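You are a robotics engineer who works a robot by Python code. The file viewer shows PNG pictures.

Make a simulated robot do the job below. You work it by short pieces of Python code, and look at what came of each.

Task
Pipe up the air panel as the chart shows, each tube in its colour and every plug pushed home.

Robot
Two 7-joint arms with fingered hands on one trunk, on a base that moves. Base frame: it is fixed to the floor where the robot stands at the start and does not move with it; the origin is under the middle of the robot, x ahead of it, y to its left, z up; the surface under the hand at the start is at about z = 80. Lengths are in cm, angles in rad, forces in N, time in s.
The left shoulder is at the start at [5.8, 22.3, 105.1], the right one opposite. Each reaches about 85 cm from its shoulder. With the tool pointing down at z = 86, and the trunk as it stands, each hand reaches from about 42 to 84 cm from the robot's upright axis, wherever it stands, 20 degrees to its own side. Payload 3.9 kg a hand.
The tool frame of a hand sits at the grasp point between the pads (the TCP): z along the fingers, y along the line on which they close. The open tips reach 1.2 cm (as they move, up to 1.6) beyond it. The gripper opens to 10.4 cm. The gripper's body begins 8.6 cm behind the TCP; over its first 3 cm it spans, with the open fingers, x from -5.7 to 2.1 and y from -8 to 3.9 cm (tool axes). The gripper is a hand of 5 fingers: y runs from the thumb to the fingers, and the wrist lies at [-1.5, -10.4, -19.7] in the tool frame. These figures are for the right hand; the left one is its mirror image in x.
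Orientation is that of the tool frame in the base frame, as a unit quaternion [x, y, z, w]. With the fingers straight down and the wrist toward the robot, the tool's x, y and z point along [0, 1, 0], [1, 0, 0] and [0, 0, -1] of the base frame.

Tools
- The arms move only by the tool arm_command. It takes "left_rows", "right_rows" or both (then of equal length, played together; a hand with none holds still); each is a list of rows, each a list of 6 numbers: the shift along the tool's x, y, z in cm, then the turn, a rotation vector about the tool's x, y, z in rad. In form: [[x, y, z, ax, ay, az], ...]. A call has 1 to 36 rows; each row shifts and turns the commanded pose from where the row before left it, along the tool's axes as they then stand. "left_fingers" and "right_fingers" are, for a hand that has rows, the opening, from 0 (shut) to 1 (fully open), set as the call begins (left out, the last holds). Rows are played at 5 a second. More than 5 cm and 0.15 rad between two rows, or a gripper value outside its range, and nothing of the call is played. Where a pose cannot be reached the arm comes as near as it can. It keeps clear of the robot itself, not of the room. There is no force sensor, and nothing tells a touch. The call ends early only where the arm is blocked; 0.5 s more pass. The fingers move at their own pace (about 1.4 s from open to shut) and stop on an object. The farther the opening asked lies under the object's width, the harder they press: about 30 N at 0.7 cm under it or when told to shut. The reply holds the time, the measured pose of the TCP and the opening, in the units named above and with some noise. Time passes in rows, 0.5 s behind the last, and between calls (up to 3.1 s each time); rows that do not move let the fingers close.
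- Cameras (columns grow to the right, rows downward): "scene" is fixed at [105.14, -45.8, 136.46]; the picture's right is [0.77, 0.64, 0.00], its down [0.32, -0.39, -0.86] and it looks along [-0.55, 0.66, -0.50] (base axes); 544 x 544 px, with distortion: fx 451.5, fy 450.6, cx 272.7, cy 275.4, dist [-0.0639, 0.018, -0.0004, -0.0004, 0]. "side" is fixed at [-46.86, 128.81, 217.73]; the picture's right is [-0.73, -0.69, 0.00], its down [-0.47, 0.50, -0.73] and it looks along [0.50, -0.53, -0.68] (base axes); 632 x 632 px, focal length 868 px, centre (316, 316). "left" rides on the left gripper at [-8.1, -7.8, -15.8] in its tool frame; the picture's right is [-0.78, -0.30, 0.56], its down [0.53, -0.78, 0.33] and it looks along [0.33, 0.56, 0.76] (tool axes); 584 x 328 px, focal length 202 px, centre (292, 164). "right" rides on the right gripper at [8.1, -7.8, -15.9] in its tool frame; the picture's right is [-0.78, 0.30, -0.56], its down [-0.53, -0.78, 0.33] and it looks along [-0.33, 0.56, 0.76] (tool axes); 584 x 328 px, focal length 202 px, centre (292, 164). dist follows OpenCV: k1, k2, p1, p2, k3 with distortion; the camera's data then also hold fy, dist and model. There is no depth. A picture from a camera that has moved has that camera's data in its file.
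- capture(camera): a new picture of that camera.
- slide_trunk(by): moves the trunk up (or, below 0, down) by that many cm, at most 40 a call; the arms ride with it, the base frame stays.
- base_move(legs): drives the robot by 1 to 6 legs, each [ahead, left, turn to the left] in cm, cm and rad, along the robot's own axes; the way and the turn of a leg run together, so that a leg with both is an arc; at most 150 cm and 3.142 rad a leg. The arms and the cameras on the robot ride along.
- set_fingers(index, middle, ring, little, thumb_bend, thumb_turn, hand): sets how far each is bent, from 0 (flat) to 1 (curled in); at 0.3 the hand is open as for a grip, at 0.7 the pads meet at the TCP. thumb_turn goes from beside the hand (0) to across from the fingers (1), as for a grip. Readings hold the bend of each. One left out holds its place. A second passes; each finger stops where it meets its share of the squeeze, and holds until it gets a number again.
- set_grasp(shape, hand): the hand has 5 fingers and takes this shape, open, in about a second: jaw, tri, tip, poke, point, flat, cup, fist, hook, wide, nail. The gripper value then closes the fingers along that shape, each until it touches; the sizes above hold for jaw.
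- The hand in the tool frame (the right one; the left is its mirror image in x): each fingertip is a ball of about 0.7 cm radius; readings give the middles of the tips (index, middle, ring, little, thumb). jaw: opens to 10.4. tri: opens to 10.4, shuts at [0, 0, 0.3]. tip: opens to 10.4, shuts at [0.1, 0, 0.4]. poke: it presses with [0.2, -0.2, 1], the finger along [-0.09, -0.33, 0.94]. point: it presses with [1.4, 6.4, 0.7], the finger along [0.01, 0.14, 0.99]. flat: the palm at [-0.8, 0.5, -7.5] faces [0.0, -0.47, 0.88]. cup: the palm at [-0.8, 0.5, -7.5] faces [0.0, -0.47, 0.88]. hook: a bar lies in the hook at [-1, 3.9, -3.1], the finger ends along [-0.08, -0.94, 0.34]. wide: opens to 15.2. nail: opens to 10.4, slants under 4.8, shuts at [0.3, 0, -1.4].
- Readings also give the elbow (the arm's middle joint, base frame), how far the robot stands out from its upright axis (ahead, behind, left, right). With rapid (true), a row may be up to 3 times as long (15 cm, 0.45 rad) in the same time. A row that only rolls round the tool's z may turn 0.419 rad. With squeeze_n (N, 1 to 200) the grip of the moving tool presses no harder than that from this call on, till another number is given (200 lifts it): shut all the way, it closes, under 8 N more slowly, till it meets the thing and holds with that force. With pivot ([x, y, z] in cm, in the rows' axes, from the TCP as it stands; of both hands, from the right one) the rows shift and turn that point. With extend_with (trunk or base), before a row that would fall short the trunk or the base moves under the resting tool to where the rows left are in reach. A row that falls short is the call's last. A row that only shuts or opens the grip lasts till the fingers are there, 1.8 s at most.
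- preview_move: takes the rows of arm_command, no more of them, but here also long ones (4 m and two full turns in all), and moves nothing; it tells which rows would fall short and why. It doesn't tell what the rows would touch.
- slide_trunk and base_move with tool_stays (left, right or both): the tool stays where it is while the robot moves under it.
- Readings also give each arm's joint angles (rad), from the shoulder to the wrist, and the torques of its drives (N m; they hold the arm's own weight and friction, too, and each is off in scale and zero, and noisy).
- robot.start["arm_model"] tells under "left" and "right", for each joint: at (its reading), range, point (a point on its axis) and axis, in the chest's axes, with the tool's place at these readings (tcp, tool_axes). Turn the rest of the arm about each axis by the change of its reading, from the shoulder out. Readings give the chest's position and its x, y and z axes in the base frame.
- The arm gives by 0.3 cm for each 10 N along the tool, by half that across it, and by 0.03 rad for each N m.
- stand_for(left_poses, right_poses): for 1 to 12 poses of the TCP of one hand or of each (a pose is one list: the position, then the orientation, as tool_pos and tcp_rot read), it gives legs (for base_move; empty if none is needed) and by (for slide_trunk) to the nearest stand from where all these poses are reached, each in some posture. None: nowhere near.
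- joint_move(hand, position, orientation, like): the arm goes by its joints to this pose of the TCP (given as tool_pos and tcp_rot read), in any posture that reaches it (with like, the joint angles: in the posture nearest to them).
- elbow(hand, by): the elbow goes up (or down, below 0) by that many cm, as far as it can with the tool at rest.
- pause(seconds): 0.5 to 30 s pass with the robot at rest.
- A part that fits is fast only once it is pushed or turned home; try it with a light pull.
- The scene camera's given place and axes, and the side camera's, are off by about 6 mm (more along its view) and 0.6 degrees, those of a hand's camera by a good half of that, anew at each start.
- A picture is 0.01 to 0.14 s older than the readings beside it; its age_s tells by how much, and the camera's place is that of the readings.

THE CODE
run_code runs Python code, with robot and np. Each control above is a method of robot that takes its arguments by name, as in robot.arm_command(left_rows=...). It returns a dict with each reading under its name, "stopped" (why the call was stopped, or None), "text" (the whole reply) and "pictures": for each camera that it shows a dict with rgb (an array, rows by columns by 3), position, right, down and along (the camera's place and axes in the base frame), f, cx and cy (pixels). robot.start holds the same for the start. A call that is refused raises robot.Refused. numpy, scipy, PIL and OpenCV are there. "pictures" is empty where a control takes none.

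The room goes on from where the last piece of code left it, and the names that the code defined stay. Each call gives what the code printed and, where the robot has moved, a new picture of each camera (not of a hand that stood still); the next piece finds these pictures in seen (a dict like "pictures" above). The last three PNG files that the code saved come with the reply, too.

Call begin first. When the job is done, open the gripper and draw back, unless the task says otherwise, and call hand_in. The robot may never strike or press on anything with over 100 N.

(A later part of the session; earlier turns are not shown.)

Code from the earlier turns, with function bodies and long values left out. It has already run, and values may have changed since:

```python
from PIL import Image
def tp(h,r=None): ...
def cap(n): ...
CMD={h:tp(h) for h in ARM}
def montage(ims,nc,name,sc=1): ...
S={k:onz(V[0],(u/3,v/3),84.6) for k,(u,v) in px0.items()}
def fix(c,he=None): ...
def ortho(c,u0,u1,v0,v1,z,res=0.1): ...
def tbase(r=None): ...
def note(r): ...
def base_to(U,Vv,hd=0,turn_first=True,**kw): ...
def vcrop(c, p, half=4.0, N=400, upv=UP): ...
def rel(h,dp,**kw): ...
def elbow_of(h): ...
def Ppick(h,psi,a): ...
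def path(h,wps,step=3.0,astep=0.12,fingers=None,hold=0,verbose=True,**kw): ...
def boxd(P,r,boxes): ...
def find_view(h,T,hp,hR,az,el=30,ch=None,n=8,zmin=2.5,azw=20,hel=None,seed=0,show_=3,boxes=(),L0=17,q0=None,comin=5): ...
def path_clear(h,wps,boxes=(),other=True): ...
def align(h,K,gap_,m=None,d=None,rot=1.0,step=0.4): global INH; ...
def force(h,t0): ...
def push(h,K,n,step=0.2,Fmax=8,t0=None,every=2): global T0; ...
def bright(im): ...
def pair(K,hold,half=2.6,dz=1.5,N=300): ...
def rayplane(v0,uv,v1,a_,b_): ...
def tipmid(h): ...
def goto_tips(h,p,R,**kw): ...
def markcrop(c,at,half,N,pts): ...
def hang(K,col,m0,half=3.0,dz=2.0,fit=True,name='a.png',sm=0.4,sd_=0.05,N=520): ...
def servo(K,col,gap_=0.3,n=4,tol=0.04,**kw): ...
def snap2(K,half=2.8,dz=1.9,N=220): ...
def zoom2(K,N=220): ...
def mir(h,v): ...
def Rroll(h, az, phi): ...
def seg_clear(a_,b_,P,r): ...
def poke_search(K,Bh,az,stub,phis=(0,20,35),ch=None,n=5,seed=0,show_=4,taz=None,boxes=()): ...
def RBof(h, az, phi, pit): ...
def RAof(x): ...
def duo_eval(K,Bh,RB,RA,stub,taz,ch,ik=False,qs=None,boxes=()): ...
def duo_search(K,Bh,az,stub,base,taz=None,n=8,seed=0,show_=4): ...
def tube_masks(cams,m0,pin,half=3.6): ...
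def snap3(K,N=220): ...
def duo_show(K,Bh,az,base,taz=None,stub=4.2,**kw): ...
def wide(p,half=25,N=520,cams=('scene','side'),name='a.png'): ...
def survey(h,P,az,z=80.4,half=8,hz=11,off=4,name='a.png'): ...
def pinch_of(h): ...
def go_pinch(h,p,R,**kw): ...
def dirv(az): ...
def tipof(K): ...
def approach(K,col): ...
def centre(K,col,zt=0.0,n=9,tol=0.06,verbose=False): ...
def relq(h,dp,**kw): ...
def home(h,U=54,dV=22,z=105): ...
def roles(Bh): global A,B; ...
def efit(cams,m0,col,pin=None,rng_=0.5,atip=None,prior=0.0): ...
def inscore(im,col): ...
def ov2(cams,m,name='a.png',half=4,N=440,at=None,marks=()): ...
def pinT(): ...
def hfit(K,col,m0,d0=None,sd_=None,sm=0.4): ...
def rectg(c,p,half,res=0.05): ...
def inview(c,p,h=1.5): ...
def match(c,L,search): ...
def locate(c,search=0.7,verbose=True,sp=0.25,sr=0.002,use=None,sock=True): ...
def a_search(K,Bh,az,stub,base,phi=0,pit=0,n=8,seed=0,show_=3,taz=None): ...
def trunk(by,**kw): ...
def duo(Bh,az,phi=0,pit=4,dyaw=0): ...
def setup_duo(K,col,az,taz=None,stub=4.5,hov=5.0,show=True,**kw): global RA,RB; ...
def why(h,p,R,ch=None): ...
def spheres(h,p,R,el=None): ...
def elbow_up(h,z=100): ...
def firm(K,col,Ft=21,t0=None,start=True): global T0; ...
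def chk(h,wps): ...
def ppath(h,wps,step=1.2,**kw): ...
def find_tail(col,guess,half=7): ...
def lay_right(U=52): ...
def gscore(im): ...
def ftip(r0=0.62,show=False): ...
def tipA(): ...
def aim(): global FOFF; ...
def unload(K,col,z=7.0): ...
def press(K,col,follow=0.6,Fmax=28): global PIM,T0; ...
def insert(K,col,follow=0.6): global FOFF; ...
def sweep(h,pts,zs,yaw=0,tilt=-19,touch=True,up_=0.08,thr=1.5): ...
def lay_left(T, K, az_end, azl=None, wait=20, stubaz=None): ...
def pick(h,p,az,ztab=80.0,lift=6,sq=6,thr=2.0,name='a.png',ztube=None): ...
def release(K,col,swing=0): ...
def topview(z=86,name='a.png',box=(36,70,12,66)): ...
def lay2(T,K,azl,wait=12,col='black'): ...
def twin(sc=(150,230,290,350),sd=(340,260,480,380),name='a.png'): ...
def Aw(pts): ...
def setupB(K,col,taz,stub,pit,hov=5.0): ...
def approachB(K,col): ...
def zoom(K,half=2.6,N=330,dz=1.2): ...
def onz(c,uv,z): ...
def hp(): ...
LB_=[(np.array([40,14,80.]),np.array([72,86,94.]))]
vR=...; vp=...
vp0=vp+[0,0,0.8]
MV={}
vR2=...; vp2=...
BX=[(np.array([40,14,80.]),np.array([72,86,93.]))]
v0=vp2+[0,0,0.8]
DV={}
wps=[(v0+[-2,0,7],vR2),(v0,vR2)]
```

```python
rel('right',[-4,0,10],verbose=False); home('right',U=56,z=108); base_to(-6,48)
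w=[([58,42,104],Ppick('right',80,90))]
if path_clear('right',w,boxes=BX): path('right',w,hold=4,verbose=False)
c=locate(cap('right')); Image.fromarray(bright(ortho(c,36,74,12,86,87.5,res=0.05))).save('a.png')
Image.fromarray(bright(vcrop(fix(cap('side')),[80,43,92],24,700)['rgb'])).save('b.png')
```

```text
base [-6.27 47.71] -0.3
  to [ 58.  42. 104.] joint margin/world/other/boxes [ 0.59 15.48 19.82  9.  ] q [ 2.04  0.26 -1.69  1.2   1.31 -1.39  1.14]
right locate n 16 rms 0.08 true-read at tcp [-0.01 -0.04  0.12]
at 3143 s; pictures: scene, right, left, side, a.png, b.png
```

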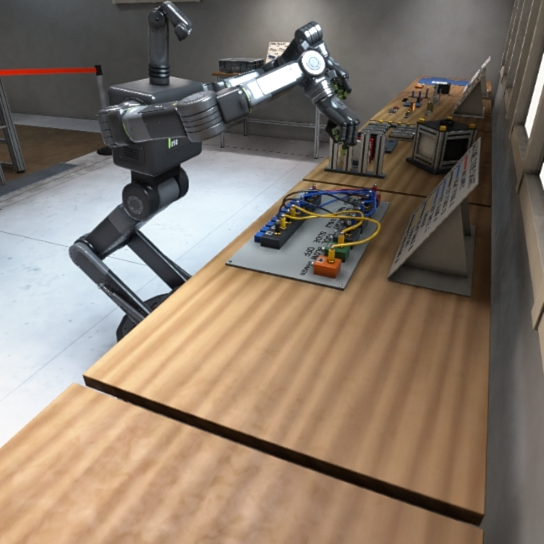

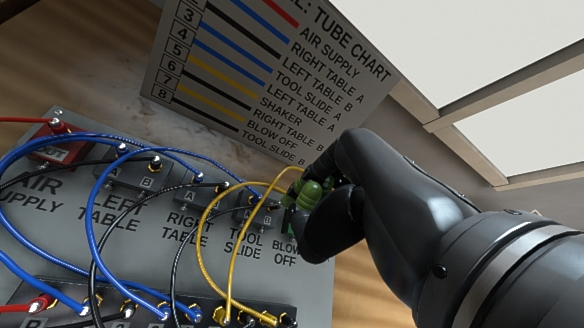

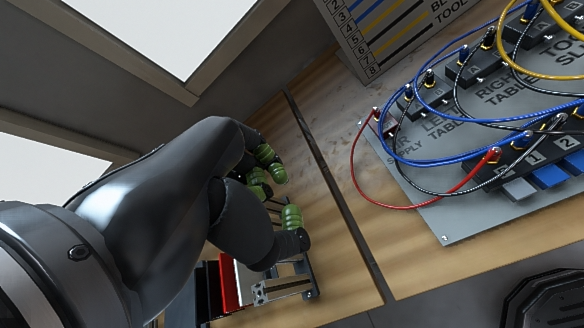

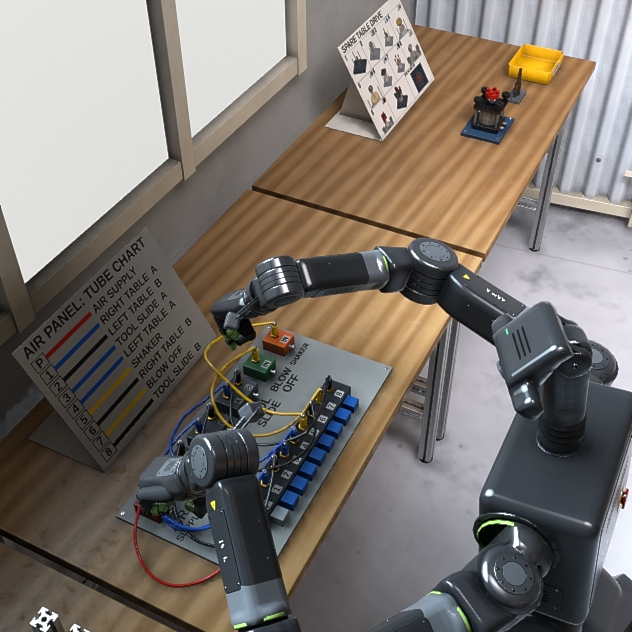

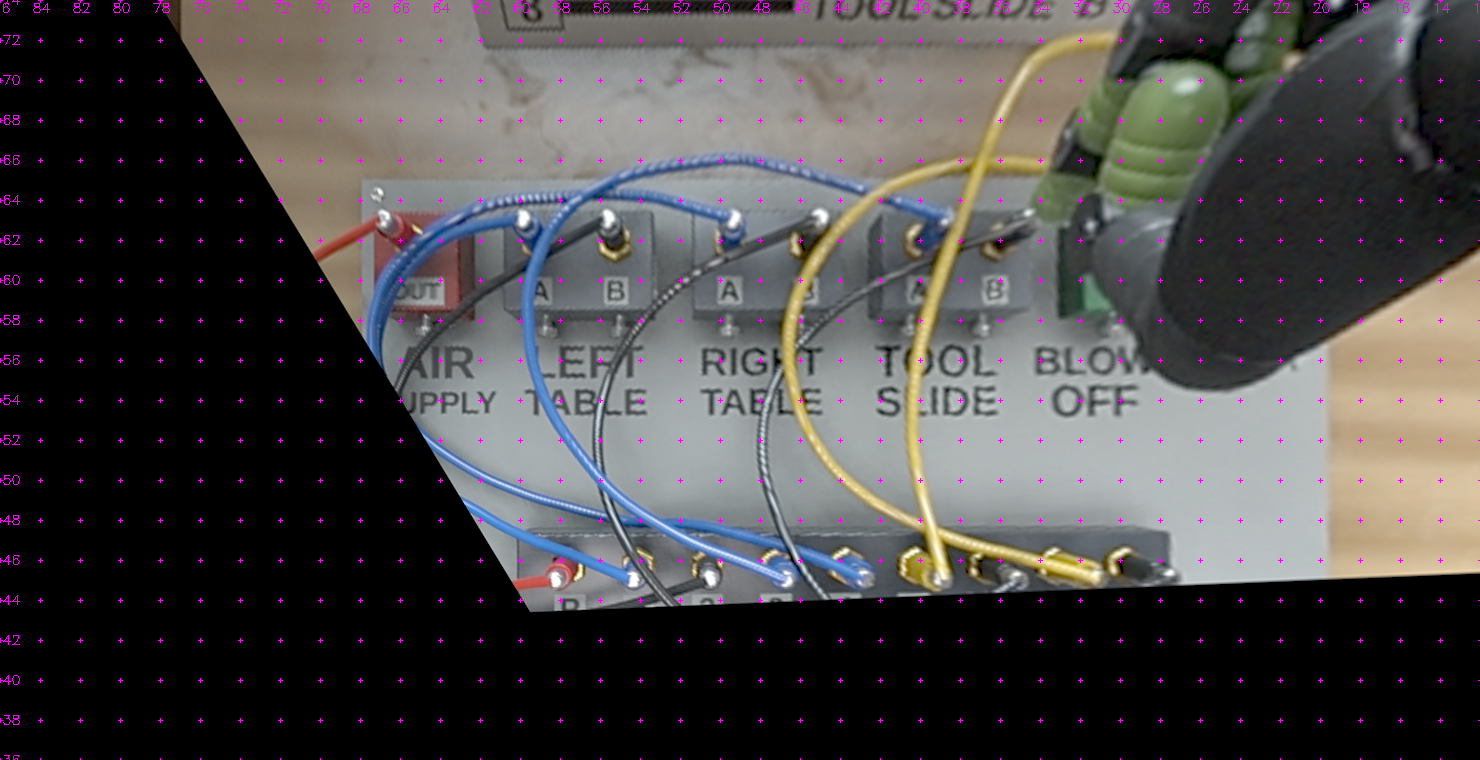

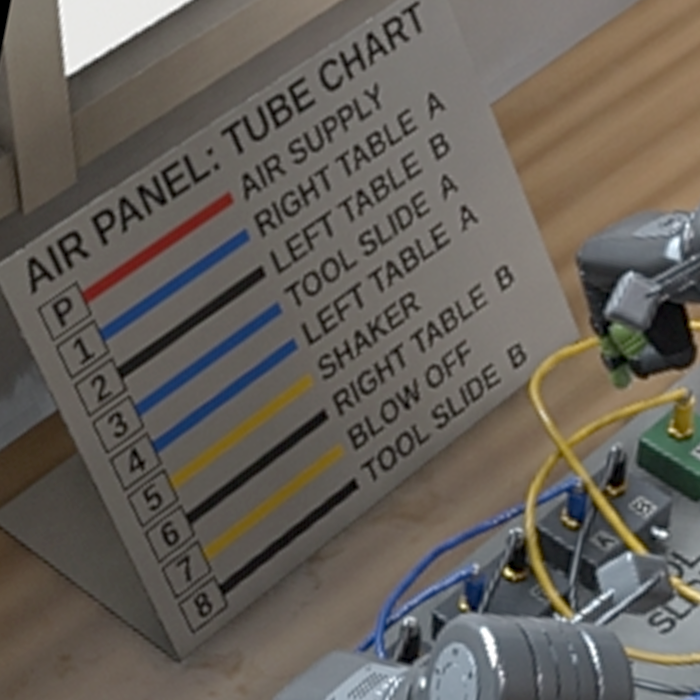

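```python
home('right',U=52,z=108); base_to(-35,30); home('left',U=50,dV=24,z=108)
for h in ('left','right'): note(robot.set_grasp(shape='jaw',hand=h))
r=robot.arm_command(left_rows=[[0.]*6]*4,right_rows=[[0.]*6]*4,left_fingers=1.0,right_fingers=1.0); note(r); note(robot.pause(seconds=3))
print(tp('left')[0],tp('right')[0],tbase())
a=Image.fromarray(cap('side')['rgb']).crop((100,300,400,600)).resize((900,900),Image.LANCZOS); a.save('a.png')
```

```text
base [-34.59  30.25] 0.6
[ 15.49  54.45 107.87] [ 17.19   8.03 107.85] [-34.6   30.24   0.01]
at 3155 s; pictures: scene, right, left, side, a.png
```

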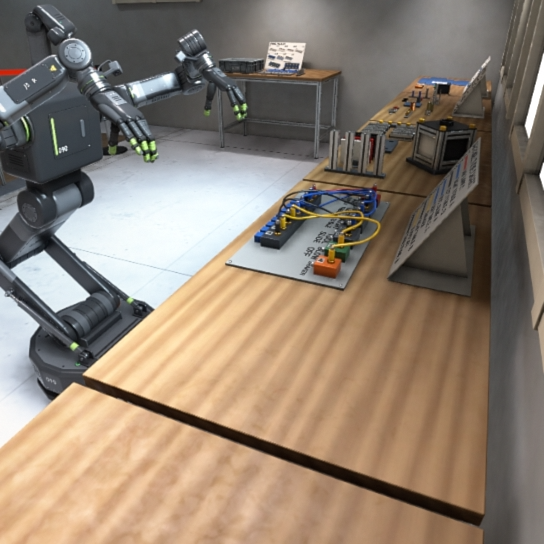

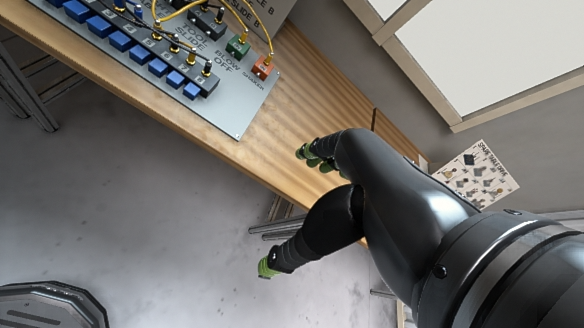

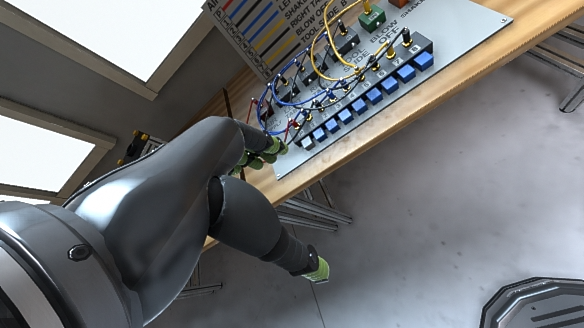

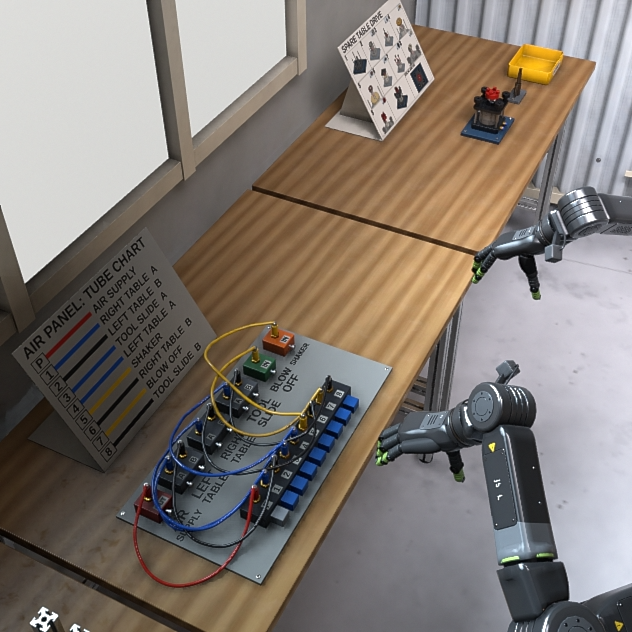

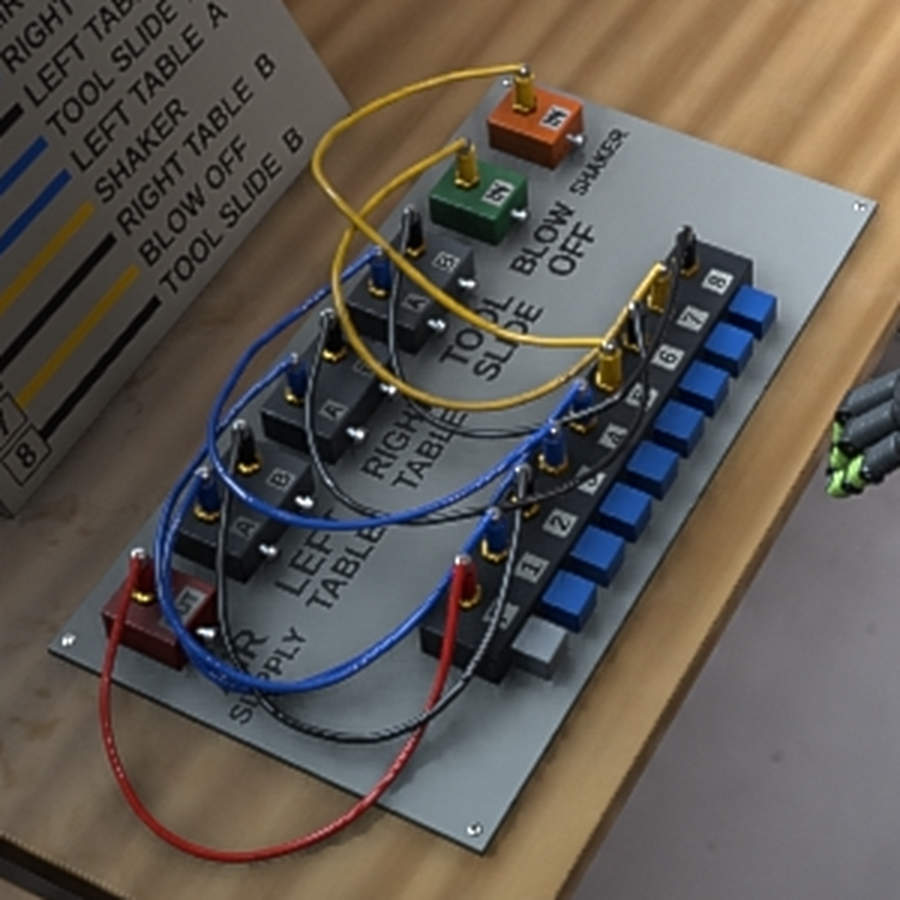

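Request:
hand_in()

```text
Handed in.
```

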